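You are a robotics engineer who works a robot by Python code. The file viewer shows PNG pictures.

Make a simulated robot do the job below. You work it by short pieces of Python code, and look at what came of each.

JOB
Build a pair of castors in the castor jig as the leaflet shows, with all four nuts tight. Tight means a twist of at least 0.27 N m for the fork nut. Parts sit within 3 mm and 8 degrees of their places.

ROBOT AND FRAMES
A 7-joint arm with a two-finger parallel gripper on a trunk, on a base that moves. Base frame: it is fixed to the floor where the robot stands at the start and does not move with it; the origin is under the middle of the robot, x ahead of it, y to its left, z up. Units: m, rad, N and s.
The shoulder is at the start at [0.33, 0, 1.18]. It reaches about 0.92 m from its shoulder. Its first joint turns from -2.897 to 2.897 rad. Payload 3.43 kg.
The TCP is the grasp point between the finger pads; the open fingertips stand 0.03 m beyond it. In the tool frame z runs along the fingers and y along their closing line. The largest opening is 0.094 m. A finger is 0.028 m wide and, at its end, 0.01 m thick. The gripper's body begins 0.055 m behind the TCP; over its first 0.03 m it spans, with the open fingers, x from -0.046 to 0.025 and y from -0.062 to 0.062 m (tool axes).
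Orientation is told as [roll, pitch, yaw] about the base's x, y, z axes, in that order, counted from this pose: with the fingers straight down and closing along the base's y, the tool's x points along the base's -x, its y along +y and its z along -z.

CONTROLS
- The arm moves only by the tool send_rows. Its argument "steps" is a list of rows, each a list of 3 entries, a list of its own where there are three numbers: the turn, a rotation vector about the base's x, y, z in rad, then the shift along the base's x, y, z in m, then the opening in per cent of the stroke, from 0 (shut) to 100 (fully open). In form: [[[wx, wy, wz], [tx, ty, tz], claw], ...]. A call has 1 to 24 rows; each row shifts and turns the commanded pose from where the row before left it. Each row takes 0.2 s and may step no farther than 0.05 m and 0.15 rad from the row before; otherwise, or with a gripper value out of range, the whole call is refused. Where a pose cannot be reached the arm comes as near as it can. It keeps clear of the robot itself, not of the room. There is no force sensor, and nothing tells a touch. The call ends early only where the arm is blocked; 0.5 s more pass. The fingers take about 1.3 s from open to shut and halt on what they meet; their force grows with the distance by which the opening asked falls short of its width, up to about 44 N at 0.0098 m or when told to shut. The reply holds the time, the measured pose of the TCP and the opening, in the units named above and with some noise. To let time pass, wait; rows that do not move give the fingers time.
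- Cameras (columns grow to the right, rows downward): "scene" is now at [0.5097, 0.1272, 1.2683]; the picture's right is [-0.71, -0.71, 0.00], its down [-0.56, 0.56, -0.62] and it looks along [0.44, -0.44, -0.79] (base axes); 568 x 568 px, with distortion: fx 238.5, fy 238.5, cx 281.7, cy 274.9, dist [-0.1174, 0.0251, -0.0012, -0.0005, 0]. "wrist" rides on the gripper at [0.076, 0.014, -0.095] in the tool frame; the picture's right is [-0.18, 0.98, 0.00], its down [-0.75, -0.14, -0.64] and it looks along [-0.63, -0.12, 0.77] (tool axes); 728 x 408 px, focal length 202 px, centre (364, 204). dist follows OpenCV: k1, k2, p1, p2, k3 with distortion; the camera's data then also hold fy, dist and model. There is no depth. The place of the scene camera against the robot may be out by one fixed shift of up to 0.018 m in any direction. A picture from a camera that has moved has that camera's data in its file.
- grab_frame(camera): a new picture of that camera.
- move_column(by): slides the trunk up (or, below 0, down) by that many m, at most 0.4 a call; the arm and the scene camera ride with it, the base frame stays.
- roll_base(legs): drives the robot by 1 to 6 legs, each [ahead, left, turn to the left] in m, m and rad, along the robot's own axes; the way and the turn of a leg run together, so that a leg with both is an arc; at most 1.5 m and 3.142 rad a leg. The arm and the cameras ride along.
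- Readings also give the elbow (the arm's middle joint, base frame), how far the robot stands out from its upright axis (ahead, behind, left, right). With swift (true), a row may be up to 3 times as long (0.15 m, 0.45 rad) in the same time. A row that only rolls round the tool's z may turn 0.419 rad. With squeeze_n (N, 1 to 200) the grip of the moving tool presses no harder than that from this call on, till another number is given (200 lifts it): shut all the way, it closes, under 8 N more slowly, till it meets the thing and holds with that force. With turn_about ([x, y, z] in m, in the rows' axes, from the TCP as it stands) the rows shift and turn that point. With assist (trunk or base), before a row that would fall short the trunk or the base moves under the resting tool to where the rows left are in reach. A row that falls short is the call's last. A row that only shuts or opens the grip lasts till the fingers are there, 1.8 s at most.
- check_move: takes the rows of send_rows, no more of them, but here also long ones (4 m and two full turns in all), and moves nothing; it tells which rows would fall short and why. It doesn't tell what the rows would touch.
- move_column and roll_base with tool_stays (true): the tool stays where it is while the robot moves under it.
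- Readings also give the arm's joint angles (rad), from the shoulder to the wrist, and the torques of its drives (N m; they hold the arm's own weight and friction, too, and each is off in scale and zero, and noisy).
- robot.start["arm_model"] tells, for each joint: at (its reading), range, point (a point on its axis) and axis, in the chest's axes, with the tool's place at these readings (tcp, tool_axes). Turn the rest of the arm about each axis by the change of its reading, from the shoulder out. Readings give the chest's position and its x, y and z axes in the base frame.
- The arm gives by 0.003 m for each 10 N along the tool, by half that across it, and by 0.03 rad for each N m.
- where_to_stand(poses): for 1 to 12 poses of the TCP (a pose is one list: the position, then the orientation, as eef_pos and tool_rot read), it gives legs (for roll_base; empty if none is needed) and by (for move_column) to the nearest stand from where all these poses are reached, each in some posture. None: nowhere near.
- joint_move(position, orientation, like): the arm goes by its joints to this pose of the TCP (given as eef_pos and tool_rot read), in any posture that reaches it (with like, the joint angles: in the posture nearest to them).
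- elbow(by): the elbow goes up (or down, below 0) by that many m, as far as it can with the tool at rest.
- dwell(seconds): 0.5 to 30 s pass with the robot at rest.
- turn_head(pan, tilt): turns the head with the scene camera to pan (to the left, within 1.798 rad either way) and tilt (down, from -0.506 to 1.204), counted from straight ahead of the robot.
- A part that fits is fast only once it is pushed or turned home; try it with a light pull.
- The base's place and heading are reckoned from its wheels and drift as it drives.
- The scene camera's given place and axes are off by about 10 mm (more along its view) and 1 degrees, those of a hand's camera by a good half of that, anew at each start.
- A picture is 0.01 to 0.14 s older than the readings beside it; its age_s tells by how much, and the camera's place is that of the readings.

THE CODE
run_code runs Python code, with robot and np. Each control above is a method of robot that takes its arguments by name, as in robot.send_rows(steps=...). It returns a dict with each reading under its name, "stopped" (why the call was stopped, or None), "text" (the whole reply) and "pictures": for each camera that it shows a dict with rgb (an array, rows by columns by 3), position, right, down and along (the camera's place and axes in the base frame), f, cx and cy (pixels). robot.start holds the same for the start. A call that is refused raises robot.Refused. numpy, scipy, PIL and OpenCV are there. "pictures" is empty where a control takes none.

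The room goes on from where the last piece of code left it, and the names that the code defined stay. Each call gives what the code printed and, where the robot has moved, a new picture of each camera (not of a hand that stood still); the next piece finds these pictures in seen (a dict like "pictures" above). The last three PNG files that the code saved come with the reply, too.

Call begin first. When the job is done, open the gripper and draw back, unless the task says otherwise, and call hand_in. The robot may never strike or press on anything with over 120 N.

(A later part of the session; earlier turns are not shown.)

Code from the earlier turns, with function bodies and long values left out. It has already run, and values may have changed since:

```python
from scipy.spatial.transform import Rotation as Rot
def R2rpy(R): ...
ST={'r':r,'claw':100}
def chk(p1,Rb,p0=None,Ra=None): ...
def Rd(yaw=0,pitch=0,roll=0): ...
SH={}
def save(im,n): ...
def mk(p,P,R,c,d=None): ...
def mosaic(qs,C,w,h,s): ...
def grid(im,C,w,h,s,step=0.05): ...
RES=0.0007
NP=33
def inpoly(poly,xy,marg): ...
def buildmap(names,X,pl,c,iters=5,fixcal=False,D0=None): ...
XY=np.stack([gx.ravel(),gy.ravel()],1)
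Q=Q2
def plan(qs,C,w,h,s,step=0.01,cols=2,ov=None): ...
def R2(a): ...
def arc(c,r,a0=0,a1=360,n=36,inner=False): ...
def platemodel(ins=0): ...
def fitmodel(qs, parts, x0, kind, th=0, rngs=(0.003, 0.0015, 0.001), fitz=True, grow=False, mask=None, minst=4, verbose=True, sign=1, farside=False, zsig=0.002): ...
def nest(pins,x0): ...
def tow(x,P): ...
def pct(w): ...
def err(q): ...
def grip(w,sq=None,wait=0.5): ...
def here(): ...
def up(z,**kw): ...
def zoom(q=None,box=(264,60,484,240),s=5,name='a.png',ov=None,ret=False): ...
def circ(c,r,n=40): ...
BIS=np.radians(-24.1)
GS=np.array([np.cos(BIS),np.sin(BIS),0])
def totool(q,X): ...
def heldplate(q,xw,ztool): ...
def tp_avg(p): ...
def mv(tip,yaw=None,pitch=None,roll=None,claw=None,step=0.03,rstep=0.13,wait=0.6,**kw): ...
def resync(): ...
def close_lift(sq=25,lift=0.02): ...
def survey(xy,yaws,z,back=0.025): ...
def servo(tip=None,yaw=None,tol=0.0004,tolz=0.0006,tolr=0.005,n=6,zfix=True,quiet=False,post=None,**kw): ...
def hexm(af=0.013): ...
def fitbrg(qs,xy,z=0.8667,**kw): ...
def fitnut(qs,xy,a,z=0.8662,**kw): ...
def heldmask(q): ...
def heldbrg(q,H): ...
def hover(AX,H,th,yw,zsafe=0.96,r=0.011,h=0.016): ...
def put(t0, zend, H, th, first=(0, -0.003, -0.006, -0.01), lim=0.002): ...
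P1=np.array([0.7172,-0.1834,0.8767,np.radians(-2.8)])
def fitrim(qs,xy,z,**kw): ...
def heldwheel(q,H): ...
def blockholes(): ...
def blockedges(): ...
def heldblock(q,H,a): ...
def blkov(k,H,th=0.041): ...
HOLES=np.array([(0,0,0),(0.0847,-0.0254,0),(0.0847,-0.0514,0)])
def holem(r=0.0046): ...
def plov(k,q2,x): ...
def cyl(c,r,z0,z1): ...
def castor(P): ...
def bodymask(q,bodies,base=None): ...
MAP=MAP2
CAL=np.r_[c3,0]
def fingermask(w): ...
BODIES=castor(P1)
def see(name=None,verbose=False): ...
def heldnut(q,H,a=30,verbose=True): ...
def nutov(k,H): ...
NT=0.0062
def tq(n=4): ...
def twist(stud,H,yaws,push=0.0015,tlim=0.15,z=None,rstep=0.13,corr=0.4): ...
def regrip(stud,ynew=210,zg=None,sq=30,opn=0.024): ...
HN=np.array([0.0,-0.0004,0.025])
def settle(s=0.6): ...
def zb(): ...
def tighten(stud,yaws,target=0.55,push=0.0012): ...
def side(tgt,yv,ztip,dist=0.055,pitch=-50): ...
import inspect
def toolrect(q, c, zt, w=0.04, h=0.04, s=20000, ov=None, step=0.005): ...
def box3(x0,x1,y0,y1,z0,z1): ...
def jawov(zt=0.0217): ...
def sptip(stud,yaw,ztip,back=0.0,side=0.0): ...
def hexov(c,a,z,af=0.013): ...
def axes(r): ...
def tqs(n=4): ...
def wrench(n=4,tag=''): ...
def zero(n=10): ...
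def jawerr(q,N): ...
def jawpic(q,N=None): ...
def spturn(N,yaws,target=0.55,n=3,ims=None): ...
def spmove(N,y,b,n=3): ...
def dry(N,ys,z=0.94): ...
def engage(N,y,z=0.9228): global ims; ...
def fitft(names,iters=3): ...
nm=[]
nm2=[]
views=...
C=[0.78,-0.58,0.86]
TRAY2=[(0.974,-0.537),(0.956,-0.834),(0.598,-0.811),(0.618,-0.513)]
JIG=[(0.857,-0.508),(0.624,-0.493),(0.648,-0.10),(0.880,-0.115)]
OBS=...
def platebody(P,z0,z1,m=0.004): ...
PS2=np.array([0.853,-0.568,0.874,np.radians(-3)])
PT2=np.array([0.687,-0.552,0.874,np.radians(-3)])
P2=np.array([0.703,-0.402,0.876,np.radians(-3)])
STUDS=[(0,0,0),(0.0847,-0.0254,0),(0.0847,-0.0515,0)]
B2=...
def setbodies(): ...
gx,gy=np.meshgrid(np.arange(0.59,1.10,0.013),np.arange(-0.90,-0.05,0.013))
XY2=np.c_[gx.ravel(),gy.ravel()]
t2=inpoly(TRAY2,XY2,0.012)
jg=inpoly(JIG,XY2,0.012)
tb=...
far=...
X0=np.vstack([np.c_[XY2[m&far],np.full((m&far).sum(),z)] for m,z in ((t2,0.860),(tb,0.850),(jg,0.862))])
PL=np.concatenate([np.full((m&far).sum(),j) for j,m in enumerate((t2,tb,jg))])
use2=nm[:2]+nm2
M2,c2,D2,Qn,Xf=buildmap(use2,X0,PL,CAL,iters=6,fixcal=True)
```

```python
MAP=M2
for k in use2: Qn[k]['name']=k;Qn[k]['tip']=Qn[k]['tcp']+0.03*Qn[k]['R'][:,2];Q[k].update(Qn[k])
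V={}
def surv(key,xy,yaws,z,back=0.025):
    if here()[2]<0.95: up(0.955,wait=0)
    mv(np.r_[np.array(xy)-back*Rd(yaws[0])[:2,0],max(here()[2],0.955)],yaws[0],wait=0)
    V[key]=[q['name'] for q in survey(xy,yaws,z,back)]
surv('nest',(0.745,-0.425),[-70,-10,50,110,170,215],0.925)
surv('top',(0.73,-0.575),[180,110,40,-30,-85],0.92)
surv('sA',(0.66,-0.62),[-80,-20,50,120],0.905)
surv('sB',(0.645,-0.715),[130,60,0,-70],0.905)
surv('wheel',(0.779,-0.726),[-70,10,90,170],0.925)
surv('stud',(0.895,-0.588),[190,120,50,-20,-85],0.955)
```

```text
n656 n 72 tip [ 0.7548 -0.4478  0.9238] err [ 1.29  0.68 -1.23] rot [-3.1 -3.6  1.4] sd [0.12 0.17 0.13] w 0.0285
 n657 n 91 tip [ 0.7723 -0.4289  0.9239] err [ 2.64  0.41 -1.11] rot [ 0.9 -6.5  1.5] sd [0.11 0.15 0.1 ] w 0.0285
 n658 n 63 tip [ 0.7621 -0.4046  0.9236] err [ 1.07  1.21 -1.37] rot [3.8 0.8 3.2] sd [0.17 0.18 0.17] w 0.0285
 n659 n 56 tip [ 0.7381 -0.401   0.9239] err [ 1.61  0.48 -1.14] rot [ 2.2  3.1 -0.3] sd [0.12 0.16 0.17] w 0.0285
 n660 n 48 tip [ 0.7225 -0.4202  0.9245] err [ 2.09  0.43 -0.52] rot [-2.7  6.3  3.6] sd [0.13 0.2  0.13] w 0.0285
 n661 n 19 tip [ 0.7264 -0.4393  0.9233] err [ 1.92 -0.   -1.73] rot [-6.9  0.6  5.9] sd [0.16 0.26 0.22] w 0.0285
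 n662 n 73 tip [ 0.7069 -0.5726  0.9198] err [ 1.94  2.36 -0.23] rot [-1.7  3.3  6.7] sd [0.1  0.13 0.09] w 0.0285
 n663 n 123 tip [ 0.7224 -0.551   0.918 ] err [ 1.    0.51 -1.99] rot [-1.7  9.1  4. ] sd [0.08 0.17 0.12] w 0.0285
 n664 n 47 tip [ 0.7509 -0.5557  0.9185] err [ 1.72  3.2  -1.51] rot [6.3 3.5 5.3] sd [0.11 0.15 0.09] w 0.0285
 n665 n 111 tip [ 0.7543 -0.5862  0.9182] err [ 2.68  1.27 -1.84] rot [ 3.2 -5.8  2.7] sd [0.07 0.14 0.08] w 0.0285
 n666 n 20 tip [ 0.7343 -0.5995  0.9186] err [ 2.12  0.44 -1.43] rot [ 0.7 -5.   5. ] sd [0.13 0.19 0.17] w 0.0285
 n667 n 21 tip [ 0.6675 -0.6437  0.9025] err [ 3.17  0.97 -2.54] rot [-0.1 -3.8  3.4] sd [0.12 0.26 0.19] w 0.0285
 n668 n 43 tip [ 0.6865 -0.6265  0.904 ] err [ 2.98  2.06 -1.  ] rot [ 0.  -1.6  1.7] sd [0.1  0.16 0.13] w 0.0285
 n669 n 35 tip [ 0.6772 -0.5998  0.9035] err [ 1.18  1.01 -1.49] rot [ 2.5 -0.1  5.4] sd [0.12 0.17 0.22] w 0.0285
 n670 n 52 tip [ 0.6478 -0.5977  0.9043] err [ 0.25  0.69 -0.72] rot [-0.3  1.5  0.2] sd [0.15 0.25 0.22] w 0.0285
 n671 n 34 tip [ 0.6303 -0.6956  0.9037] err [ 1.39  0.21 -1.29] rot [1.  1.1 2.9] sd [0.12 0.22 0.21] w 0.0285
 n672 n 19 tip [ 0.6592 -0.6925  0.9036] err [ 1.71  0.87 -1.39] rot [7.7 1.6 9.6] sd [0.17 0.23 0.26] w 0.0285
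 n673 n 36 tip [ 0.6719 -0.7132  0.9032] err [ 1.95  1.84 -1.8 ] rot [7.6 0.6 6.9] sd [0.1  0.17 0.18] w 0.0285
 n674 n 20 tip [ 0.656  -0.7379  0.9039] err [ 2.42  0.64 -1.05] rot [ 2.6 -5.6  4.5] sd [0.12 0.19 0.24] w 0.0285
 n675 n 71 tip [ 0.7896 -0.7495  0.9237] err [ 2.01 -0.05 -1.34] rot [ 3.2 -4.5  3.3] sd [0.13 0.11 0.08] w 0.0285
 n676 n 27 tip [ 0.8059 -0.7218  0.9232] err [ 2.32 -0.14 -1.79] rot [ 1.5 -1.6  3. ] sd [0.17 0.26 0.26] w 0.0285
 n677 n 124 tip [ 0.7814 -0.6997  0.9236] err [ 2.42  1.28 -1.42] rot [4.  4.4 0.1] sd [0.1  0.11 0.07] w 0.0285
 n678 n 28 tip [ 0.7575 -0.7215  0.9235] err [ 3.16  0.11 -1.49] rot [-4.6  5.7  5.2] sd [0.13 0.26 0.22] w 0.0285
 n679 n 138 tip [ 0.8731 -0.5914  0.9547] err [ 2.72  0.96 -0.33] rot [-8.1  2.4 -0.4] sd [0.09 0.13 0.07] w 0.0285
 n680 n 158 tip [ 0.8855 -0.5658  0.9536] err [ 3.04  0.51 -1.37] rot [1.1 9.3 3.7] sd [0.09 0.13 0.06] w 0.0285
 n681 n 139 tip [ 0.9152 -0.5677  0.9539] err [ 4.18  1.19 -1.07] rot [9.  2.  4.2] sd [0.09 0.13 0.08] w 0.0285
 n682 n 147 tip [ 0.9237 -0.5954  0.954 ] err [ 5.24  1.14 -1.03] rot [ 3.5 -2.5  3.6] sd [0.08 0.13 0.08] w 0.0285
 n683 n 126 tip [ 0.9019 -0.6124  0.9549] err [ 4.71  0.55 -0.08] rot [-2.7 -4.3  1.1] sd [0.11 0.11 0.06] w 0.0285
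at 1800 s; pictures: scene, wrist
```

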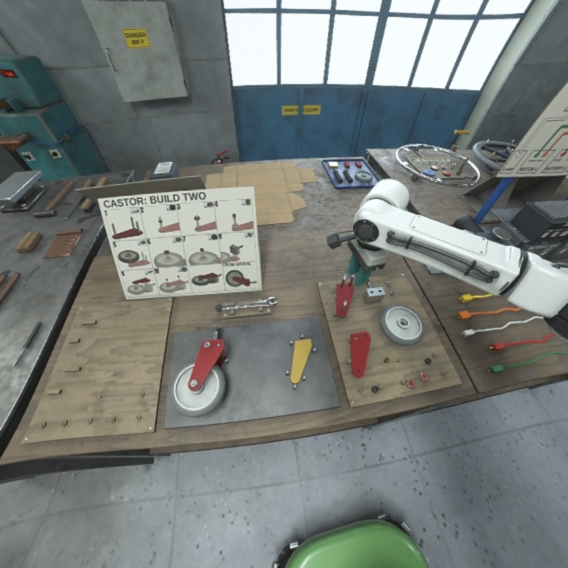

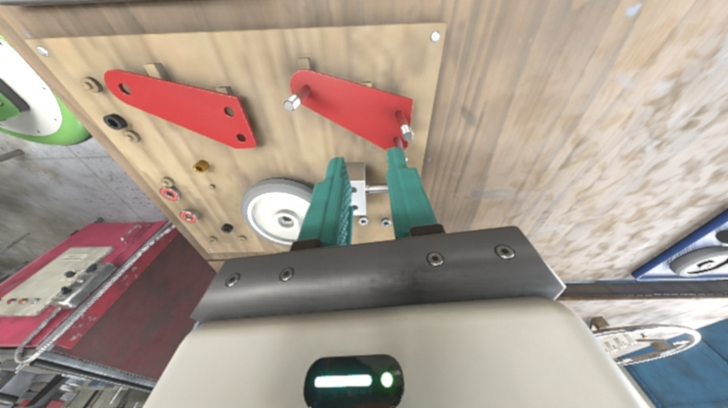

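```python
surv('block',(0.882,-0.683),[-70,10,90,170],0.95)
surv('nuts',(0.902,-0.757),[170,90,10,-60],0.925)
up(0.96,wait=0)
use2+= [k for v in V.values() for k in v]
def rebuild(iters=4):
    global MAP,Xf
    D0=[]
    for k in use2:
        P,R=tp_avg(SH[k]);q=Q[k];D0.append(np.r_[q['tcp']-P,Rot.from_matrix(q['R']@R.T).as_rotvec()])
    MAP,c2,D2,Qn,Xf=buildmap(use2,Xf,PL,CAL,iters=iters,fixcal=True,D0=np.array(D0))
    for k in use2: Qn[k]['tip']=Qn[k]['tcp']+0.03*Qn[k]['R'][:,2];Q[k].update(Qn[k])
    print(np.round(D2.mean(0)*1e3,2))
rebuild(5)
qs=[Q[k] for k in V['nest']]
save(plan(qs,[0.745,-0.425,0.8765],0.10,0.14,5000,0.01,cols=3),'a.png')
```

```text
n684 n 100 tip [ 0.8942 -0.7052  0.9486] err [ 3.61  1.33 -1.37] rot [-1. -4. -1.] sd [0.11 0.11 0.05] w 0.0285
 n685 n 132 tip [ 0.9112 -0.6787  0.9487] err [ 4.54 -0.03 -1.34] rot [3.6 0.3 0.8] sd [0.09 0.14 0.1 ] w 0.0285
 n686 n 121 tip [ 0.8863 -0.657   0.9484] err [ 4.27  1.02 -1.58] rot [1.4 3.4 0.4] sd [0.11 0.12 0.05] w 0.0285
 n687 n 122 tip [ 0.8625 -0.6791  0.9486] err [ 5.09 -0.45 -1.44] rot [-4.9  1.1 -3.1] sd [0.11 0.14 0.13] w 0.0285
 n688 n 85 tip [ 0.8816 -0.7518  0.9236] err [ 4.19  0.86 -1.36] rot [-5.   0.9 -3. ] sd [0.12 0.16 0.18] w 0.0285
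 n689 n 65 tip [ 0.9067 -0.7307  0.9238] err [ 4.72  1.28 -1.19] rot [3.8 4.9 1.2] sd [0.12 0.13 0.09] w 0.0285
 n690 n 74 tip [ 0.9316 -0.7522  0.924 ] err [ 5.    0.46 -0.97] rot [5.9 0.9 6.9] sd [0.11 0.12 0.17] w 0.0285
 n691 n 68 tip [ 0.9199 -0.7778  0.9237] err [ 5.39  0.86 -1.29] rot [-1.2 -2.7  4.7] sd [0.1  0.12 0.12] w 0.0285
0 good 603 [131 361 111] err 0.00016 c [-2.49 -2.93 -0.78 -1.08 -2.28 -3.14  0.43] z [np.float64(0.86), np.float64(0.8499), np.float64(0.8618)] [0.44 0.43 0.38 0.37 0.5  0.5 ]
1 good 606 [132 361 113] err 0.00016 c [-2.49 -2.93 -0.78 -1.08 -2.28 -3.14  0.43] z [np.float64(0.86), np.float64(0.8499), np.float64(0.8618)] [0.44 0.44 0.39 0.38 0.5  0.51]
2 good 608 [132 361 115] err 0.00016 c [-2.49 -2.93 -0.78 -1.08 -2.28 -3.14  0.43] z [np.float64(0.86), np.float64(0.8499), np.float64(0.8619)] [0.44 0.44 0.39 0.38 0.5  0.51]
3 good 608 [132 361 115] err 0.00016 c [-2.49 -2.93 -0.78 -1.08 -2.28 -3.14  0.43] z [np.float64(0.86), np.float64(0.8499), np.float64(0.8619)] [0.44 0.44 0.39 0.39 0.5  0.5 ]
4 good 608 [132 361 115] err 0.00016 c [-2.49 -2.93 -0.78 -1.08 -2.28 -3.14  0.43] z [np.float64(0.86), np.float64(0.8499), np.float64(0.8619)] [0.44 0.44 0.39 0.39 0.49 0.5 ]
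[-0.   -0.   -0.   -0.03 -0.   -0.02]
at 1828 s; pictures: scene, wrist, a.png
```

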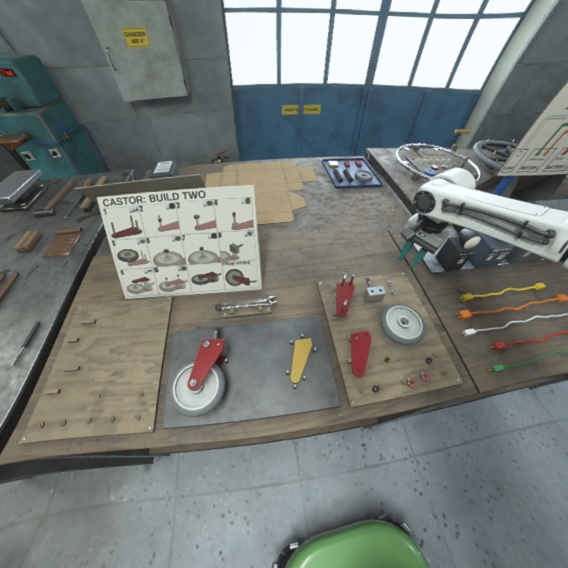

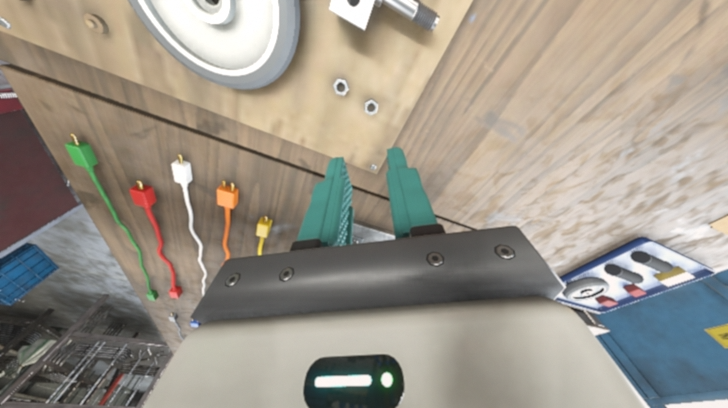

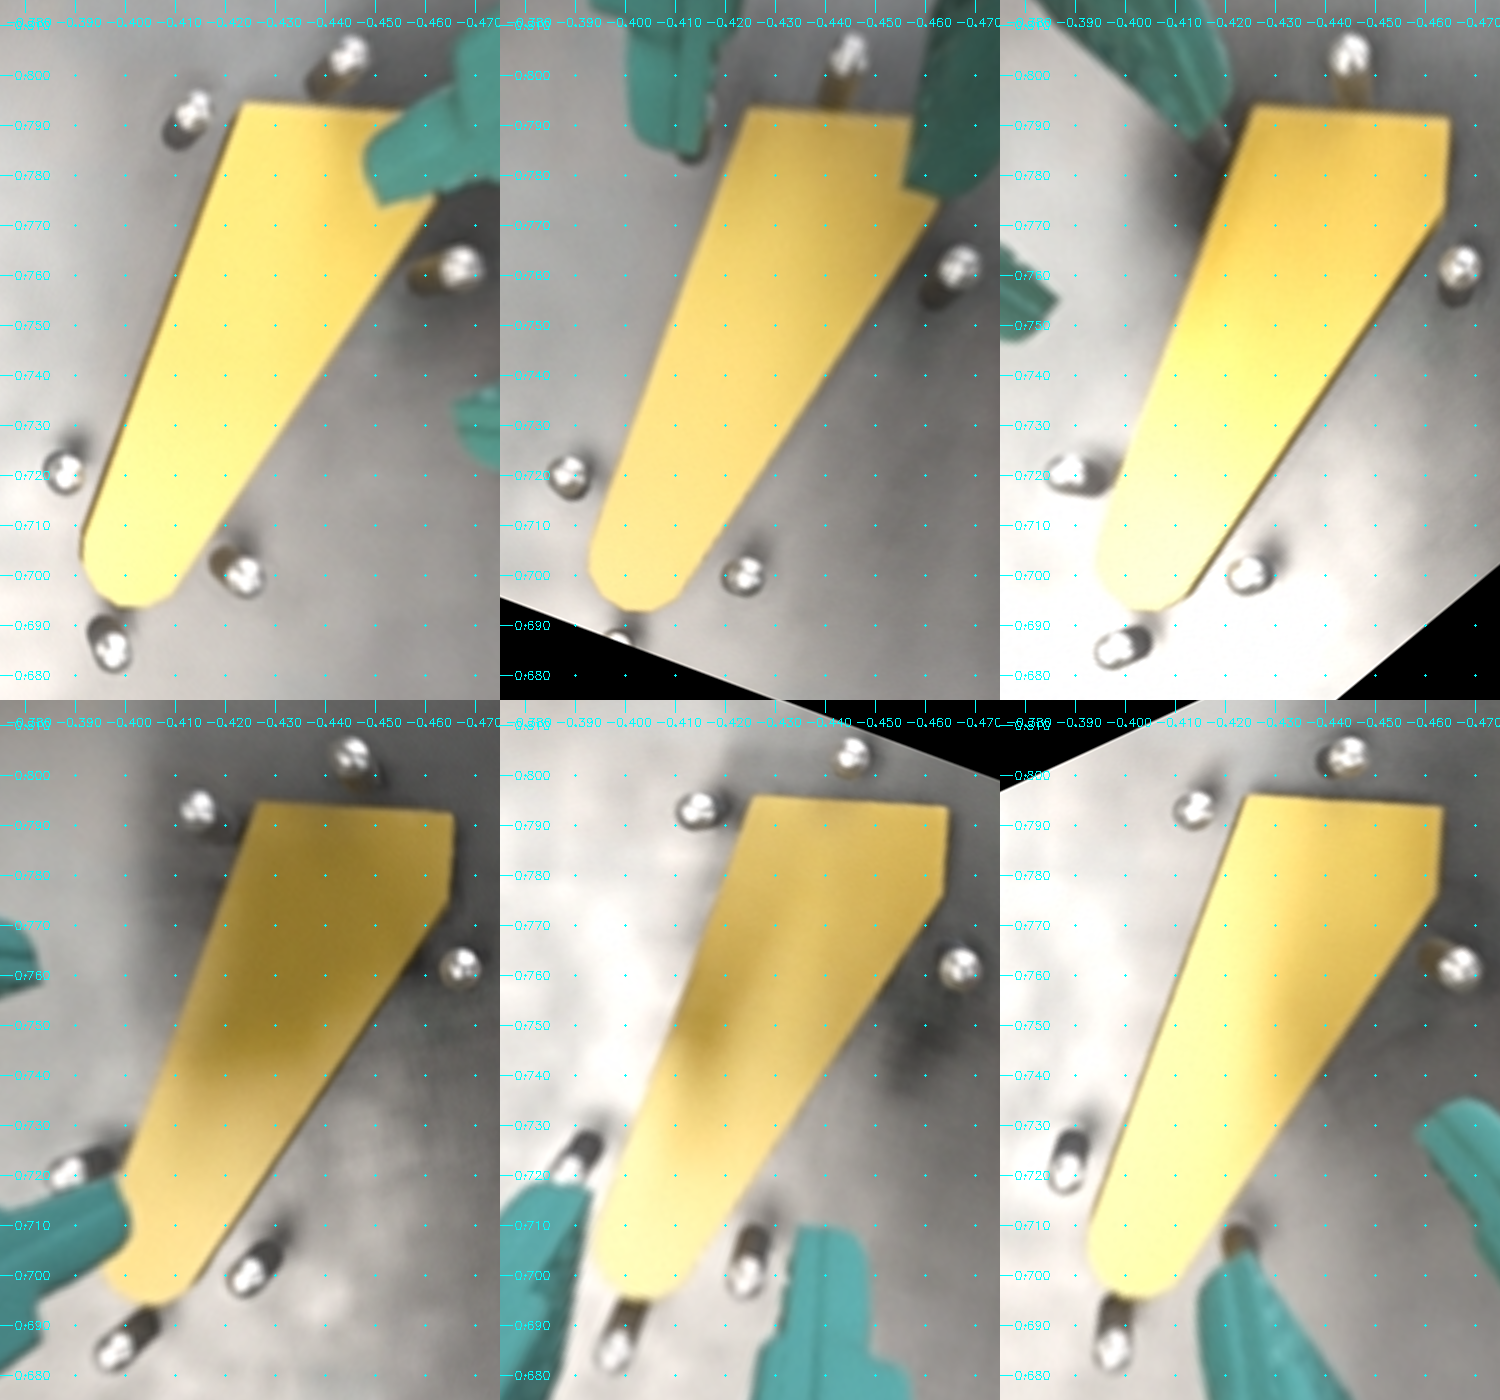

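```python
pins2=np.array([(0.8037,-0.4449),(0.7933,-0.4142),(0.7615,-0.4671),(0.7206,-0.3885),(0.6996,-0.4244),(0.6847,-0.3977)])
def fm(keys):
    out=[]
    for key in keys:
        for k in V[key]:
            q=dict(Q[k]);q['mask']=fingermask(SH[k]['w']);out.append(q)
    return out
xp=fitmodel(fm(['nest']),platemodel(0.004),[0.703,-0.403,0.872,np.radians(-3)],'yel',grow=True)
P2=nest(pins2,np.array([0.703,-0.403,0.876,np.radians(-3)]))
print('stud');xs=fitmodel(fm(['stud']),platemodel(-0.0003),PS2,'red',th=0.004,grow=True)
print('top');xt=fitmodel(fm(['top']),platemodel(-0.0003),PT2,'red',th=0.004,grow=True);xth=fitmodel(fm(['top']),holem(),xt[:4],'red',grow=True,rngs=(0.0015,0.001))
print('wheel');xw=fitrim(fm(['wheel']),(0.779,-0.726),0.884)
print('brg');xb1=fitbrg(fm(['sB','sA']),OBS['b1'][:2]);xb2=fitbrg(fm(['sB']),OBS['b2'][:2])
print('sp');xs1=fitmodel(fm(['sA','top']),[arc((0,0),0.0072)],[*OBS['sp1'][:2],0.8678,0],'dark',th=0.0078,grow=True,fitz=False);xs2=fitmodel(fm(['sB']),[arc((0,0),0.0072)],[*OBS['sp2'][:2],0.8678,0],'dark',th=0.0078,grow=True,fitz=False)
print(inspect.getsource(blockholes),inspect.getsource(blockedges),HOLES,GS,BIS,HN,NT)
save(plan([Q[k] for k in V['stud']],[0.895,-0.59,0.874],0.10,0.14,5000,0.01,cols=3,ov=[tow(xs[:4],np.vstack([p for p,n in platemodel()]))]),'a.png')
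save(plan([Q[k] for k in V['sA']]+[Q[k] for k in V['sB']],[0.665,-0.665,0.8675],0.25,0.10,3000,0.01,cols=2),'b.png')
```

```text
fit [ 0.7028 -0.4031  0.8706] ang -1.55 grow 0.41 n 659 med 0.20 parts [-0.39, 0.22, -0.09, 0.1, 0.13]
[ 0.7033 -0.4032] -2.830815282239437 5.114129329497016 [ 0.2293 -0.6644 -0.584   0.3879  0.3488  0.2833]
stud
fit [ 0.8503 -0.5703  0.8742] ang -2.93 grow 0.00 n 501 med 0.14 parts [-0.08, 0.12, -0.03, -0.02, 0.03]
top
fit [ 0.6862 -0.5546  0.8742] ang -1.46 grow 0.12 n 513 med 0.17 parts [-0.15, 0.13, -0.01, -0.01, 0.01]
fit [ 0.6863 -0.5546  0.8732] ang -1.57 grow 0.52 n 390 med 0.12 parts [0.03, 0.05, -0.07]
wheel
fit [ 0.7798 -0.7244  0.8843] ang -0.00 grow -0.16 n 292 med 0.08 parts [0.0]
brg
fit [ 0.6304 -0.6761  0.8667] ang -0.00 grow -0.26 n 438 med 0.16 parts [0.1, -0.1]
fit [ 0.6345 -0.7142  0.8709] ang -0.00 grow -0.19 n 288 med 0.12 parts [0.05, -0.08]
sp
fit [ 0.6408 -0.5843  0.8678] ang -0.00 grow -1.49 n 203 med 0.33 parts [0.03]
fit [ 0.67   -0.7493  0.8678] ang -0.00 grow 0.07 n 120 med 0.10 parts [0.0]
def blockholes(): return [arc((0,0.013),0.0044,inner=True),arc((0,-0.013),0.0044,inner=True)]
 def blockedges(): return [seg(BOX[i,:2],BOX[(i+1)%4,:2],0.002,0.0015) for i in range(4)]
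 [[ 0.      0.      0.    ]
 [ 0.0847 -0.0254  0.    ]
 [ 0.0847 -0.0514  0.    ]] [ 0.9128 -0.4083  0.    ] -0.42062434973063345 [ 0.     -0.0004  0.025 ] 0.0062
at 1828 s; pictures: a.png, b.png
```

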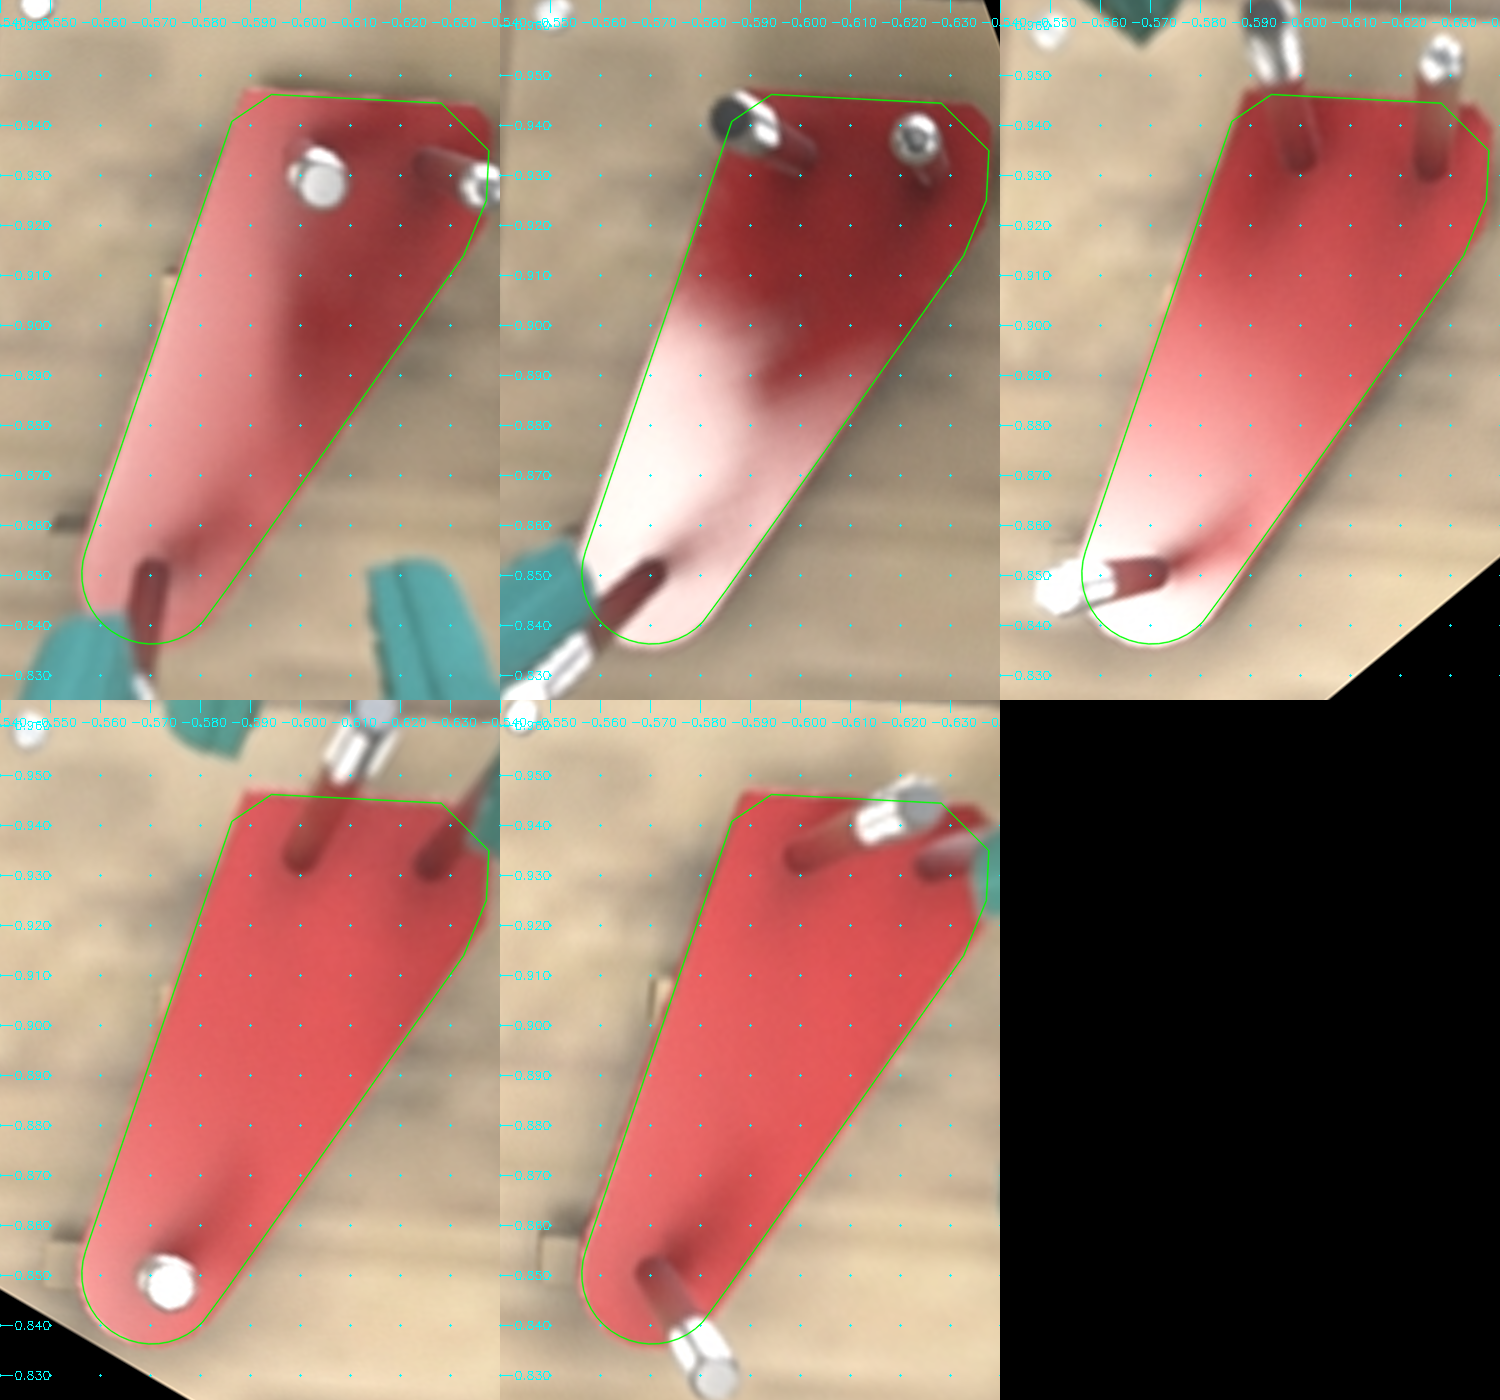

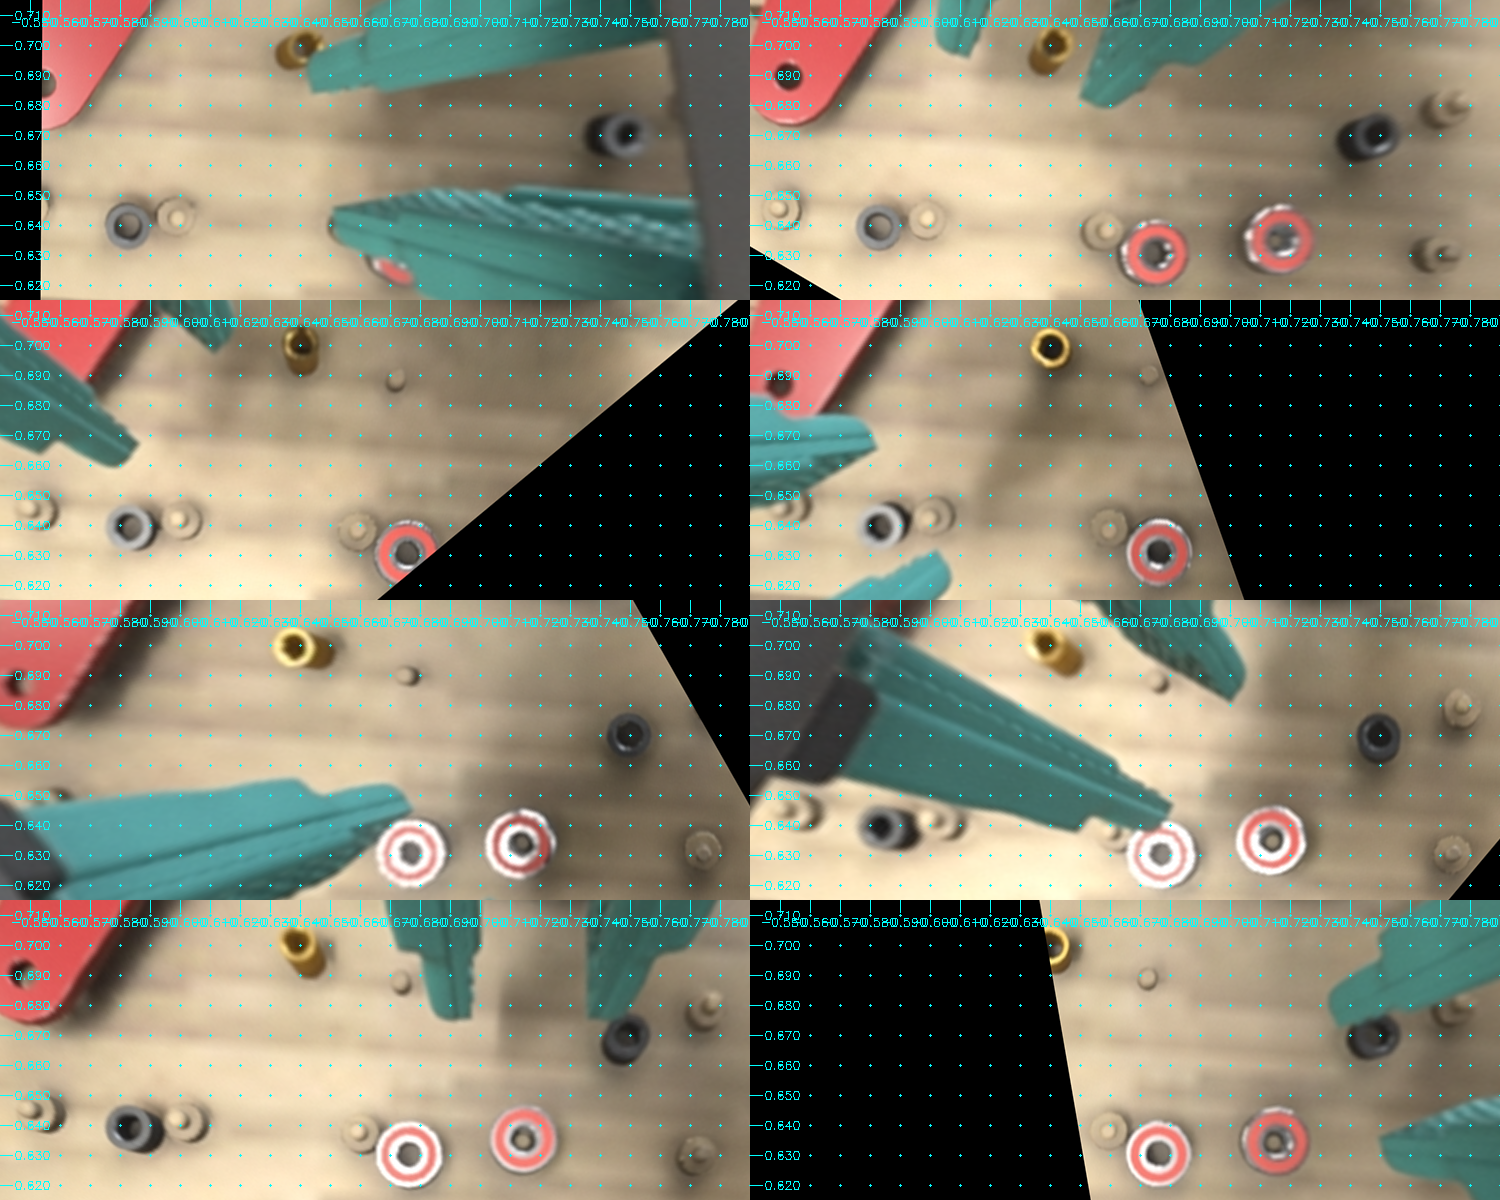

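```python
PS2=xs[:4].copy();PT2=np.r_[0.6863,-0.5546,0.874,np.radians(-1.5)];P2[2]=0.876
def fing(c,yaw,w):
    R=Rd(yaw);return [np.array([np.r_[c[:2],0]+R@[x,sg*(w/2+y),0] for x,y in ((-.014,0),(.014,0),(.014,.01),(-.014,.01))]) for sg in (-1,1)]
ya=np.degrees(PS2[3]+BIS);g=tow(PS2,0.043*GS)[0] if tow(PS2,0.043*GS).ndim>1 else tow(PS2,0.043*GS)
save(plan([Q[k] for k in (V['stud'][0],V['stud'][3],V['stud'][4],V['block'][2],V['block'][3],'n651')],[0.89,-0.59,0.870],0.08,0.10,6000,0.01,cols=3,ov=fing(g,ya,0.045)),'a.png')
yb=np.degrees(PT2[3]+BIS);gb=np.ravel(tow(PT2,0.043*GS))
save(plan([Q[k] for k in V['top']]+[Q[V['wheel'][2]]],[0.73,-0.575,0.870],0.09,0.11,5500,0.01,cols=3,ov=fing(gb,yb,0.045)),'b.png')
Ql=[Q[k] for k in nm[2:]];save(plan(Ql,[0.85,0.02,0.870],0.2,0.28,2400,0.02,cols=3),'c.png')
```

```text
at 1828 s; pictures: a.png, b.png, c.png
```

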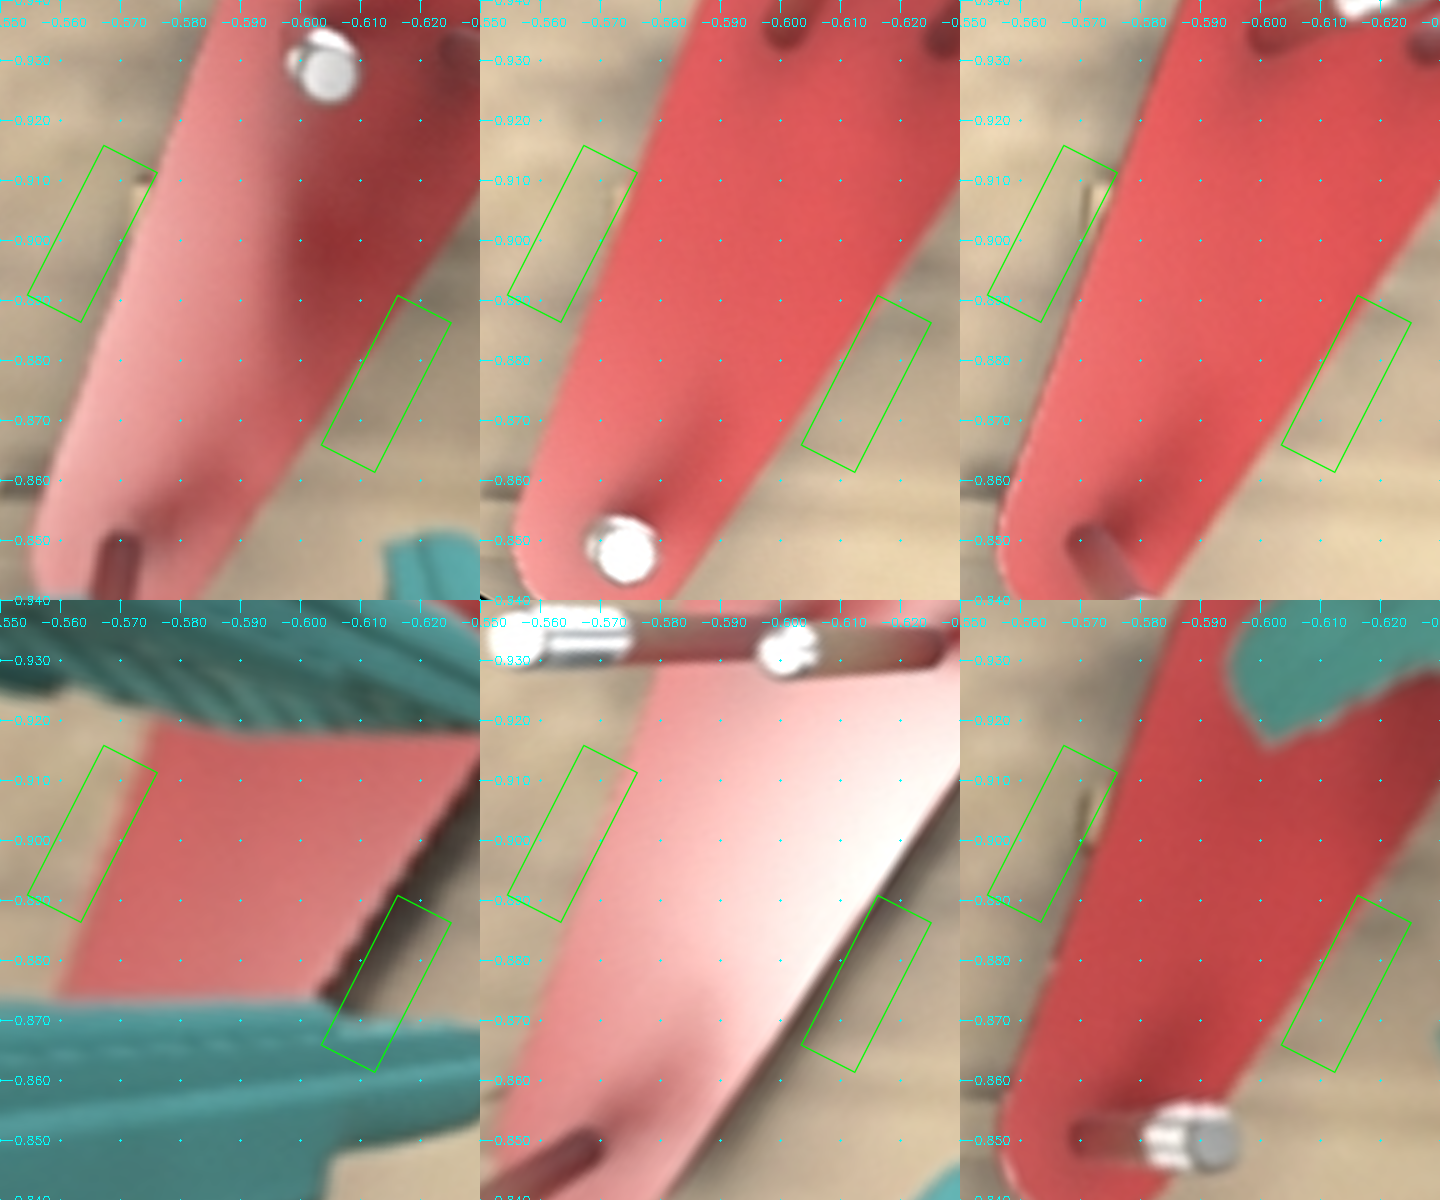

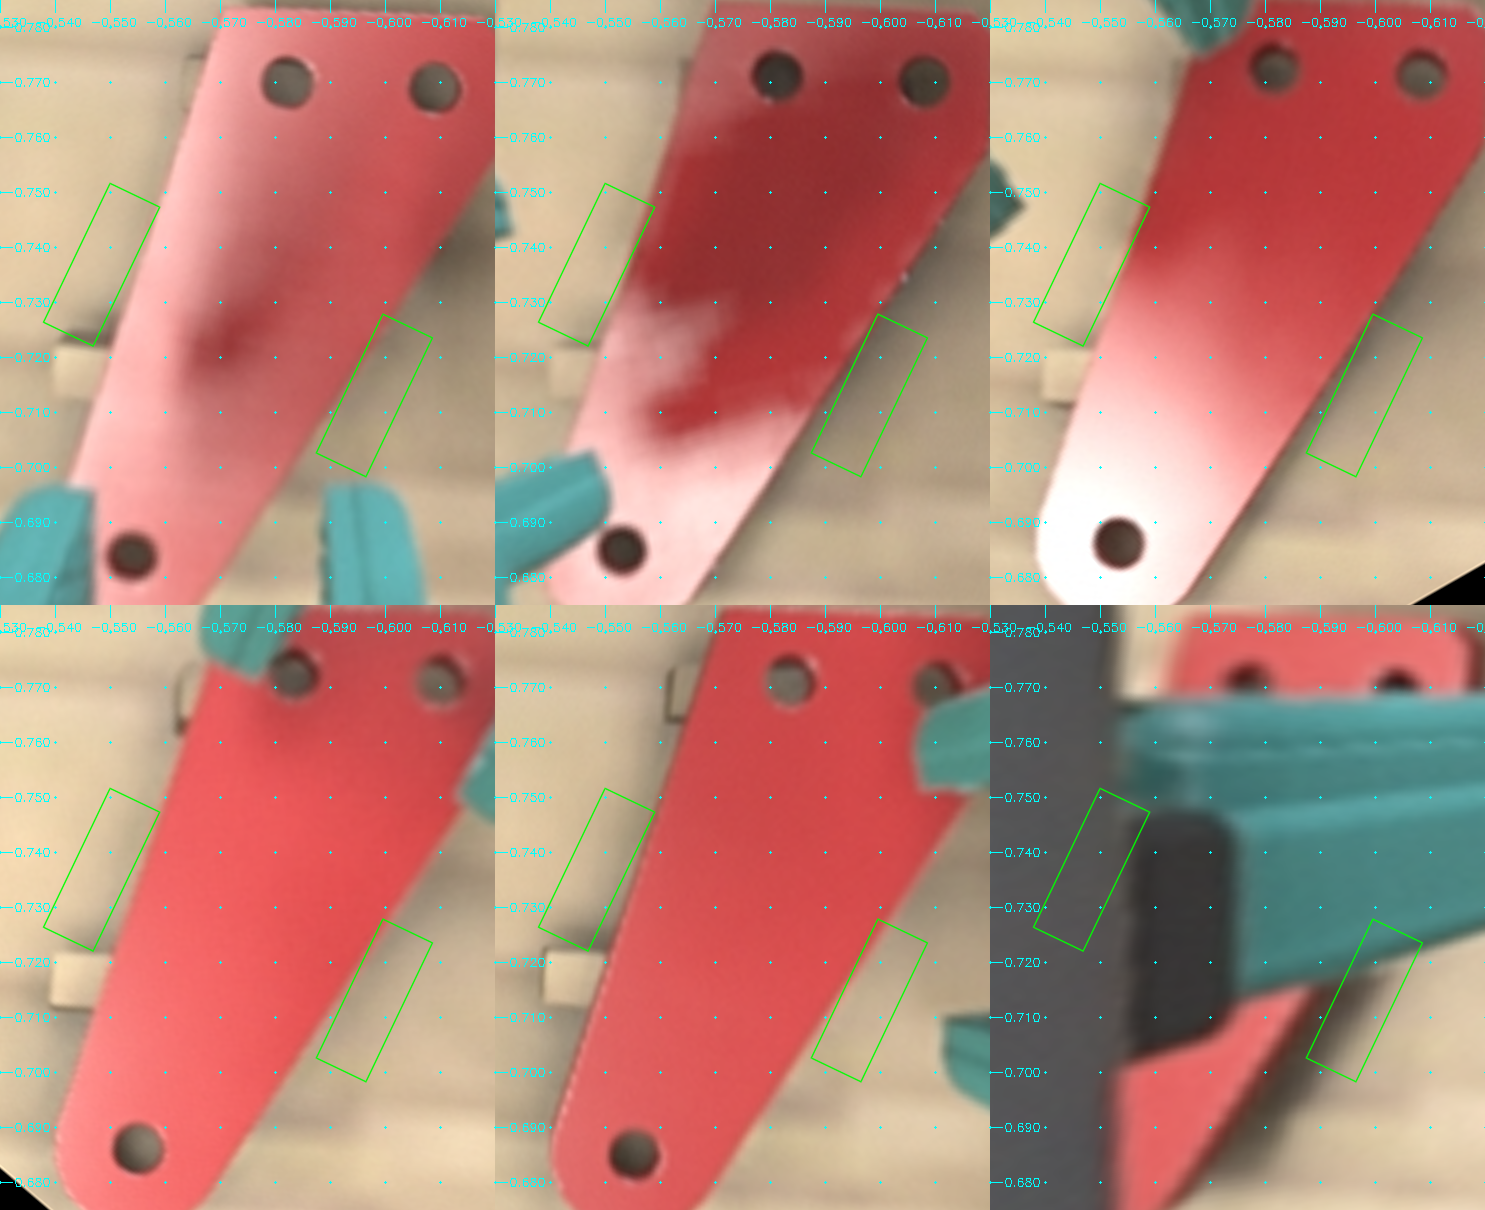

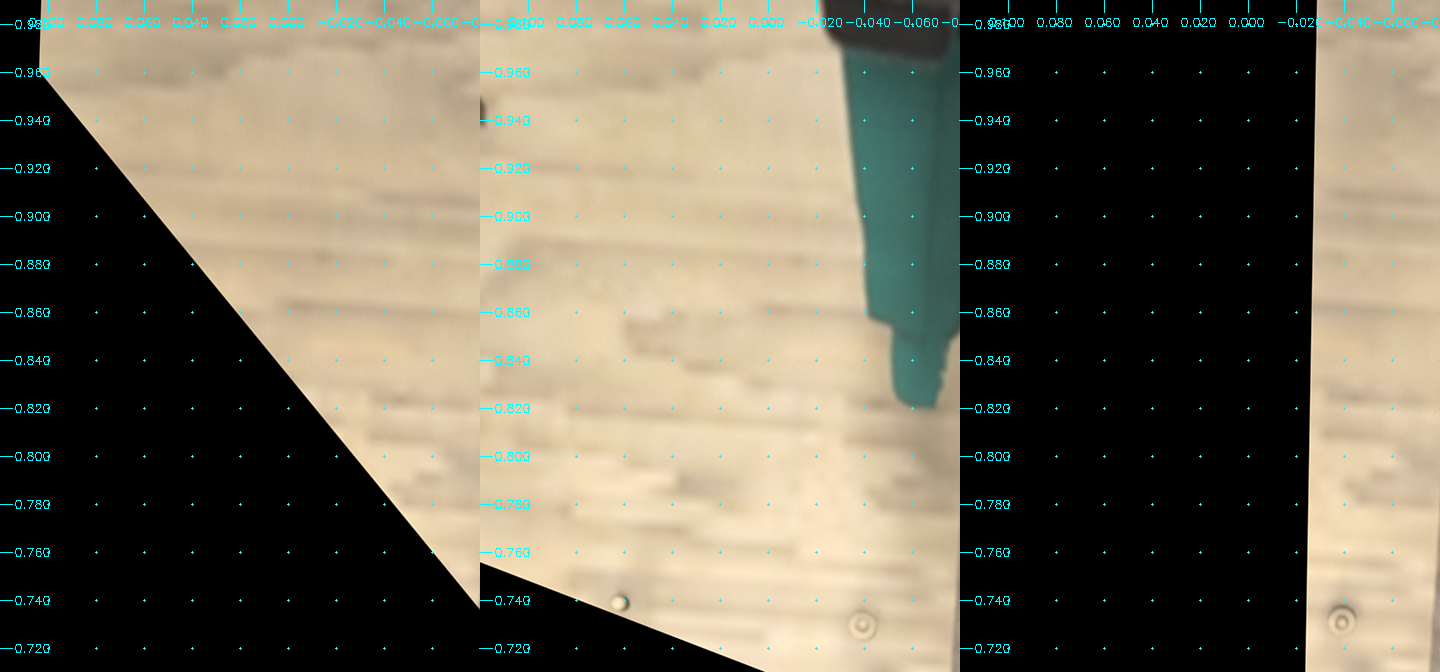

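```python
GL=np.array([-GS[1],GS[0],0]);g=np.ravel(tow(PS2,0.043*GS+0.0045*GL));print(g,ya)
up(0.965,wait=0);mv([g[0],g[1],0.965],ya,claw=pct(0.066),wait=0)
q=servo([g[0],g[1],0.94],ya,n=4)
q=servo([g[0],g[1],0.90],ya,n=4,step=0.01)
q=servo([g[0],g[1],0.879],ya,n=4,step=0.006)
save(plan([q],[0.89,-0.59,0.874],0.10,0.14,6000,0.01,cols=1,ov=fing(q['tip'],ya,0.066)+[tow(PS2,np.vstack([p for p,n in platemodel()]))]),'a.png')
```

```text
[ 0.8906 -0.5858  0.8742] -27.0331733917581
servo3 n695 n 139 tip [ 0.8907 -0.586   0.9396] err [ 0.04 -0.21 -0.4 ] rot [ 2.8  2.8 -1.8] sd [0.07 0.13 0.11] w 0.0661
servo3 n699 n 122 tip [ 0.8909 -0.5855  0.8997] err [ 0.29  0.32 -0.33] rot [ 3.7  3.3 -1.3] sd [0.06 0.12 0.09] w 0.0661
servo3 n703 n 116 tip [ 0.8901 -0.5868  0.8791] err [-0.52 -1.03  0.09] rot [ 3.7  3.9 -1.7] sd [0.07 0.12 0.11] w 0.0661
at 1845 s; pictures: scene, wrist, a.png
```

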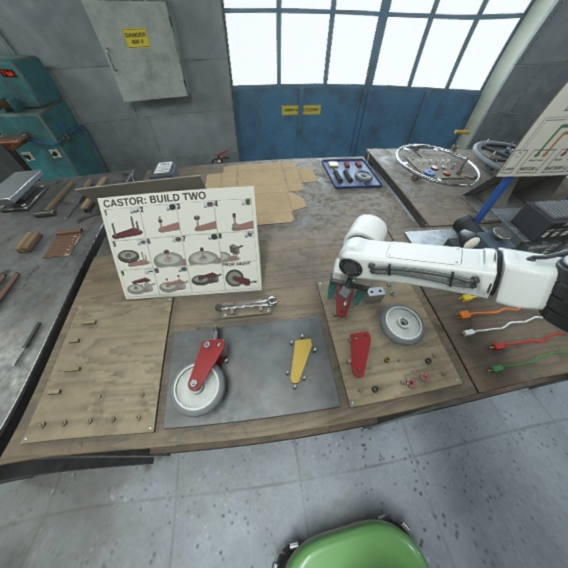

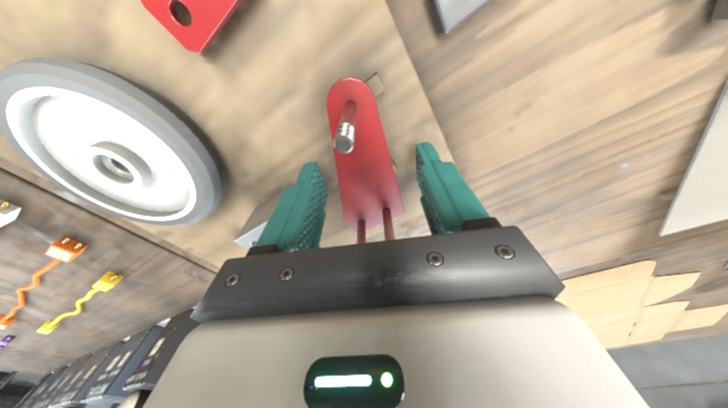

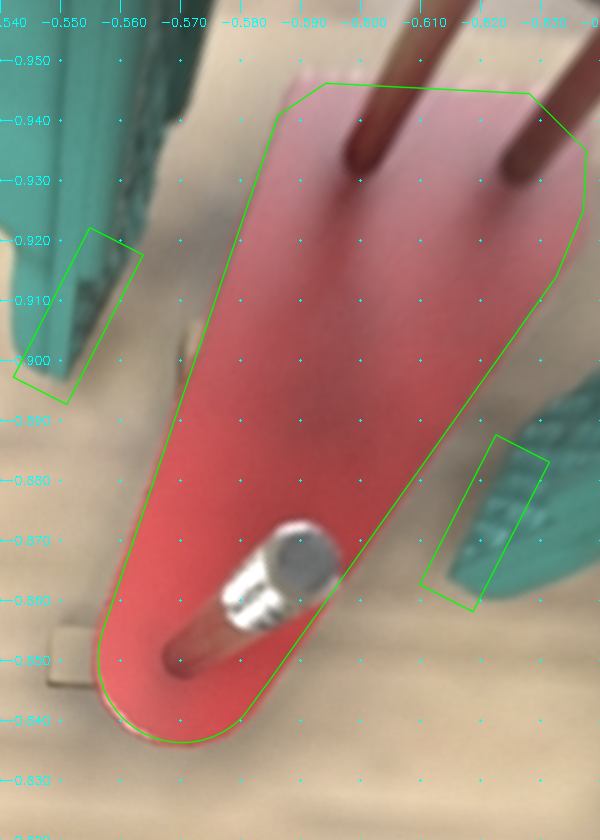

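```python
mv([g[0],g[1],0.868],step=0.004)
q0=servo([g[0],g[1],0.8665],n=4,step=0.003,tol=0.0006)
grip(0.05,sq=35)
q1,q2=close_lift(sq=35,lift=0.02)
x1=heldplate(q1,PS2+np.r_[0.0045*np.ravel(R2(PS2[3])@GL),0],None)
x2=heldplate(q2,x1[:4]+np.r_[q2['tcp']-q1['tcp'],0],None)
for q,x in ((q1,x1),(q2,x2)): print(totool(q,x[:3]),np.degrees(x[3]-R2rpy(q['R'])[2]))
def plov(x): return [tow(x[:4],np.vstack([p for p,n in platemodel()]))]+[circ(s+[0,0,dz],0.004) for s in tow(x[:4],STUDS) for dz in (0,0.056)]
save(np.hstack([zoom(q,(280,50,450,250),4,ov=plov(x),ret=True) for q,x in ((q1,x1),(q2,x2))]),'a.png')
```

```text
servo2 n706 n 108 tip [ 0.8906 -0.5858  0.8667] err [-0.04  0.01  0.24] rot [ 3.3  3.4 -1.9] sd [0.07 0.12 0.13] w 0.0661
grip 0.0503
grip 0.0443
shut n707 n 116 tip [ 0.8909 -0.5857  0.8668] err [0.25 0.06 0.26] rot [ 3.5  4.5 -1.5] sd [0.07 0.12 0.12] w 0.0443
lifted n708 n 131 tip [ 0.89   -0.5854  0.8869] err [-0.68  0.41  0.41] rot [ 3.4  4.8 -1.7] sd [0.06 0.12 0.1 ] w 0.0443
fit [ 0.8513 -0.5666  0.8742] ang -2.01 grow 0.00 n 57 med 0.11 parts [0.11, 0.01, 0.19, None, None]
fit [ 0.8503 -0.5663  0.8943] ang -2.00 grow 0.00 n 60 med 0.11 parts [0.11, -0.01, 0.14, None, None]
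[[ 0.044  -0.001   0.0228]] 25.107117823767158
[[ 0.044  -0.0011  0.0229]] 25.1316161212154
at 1854 s; pictures: scene, wrist, a.png
```

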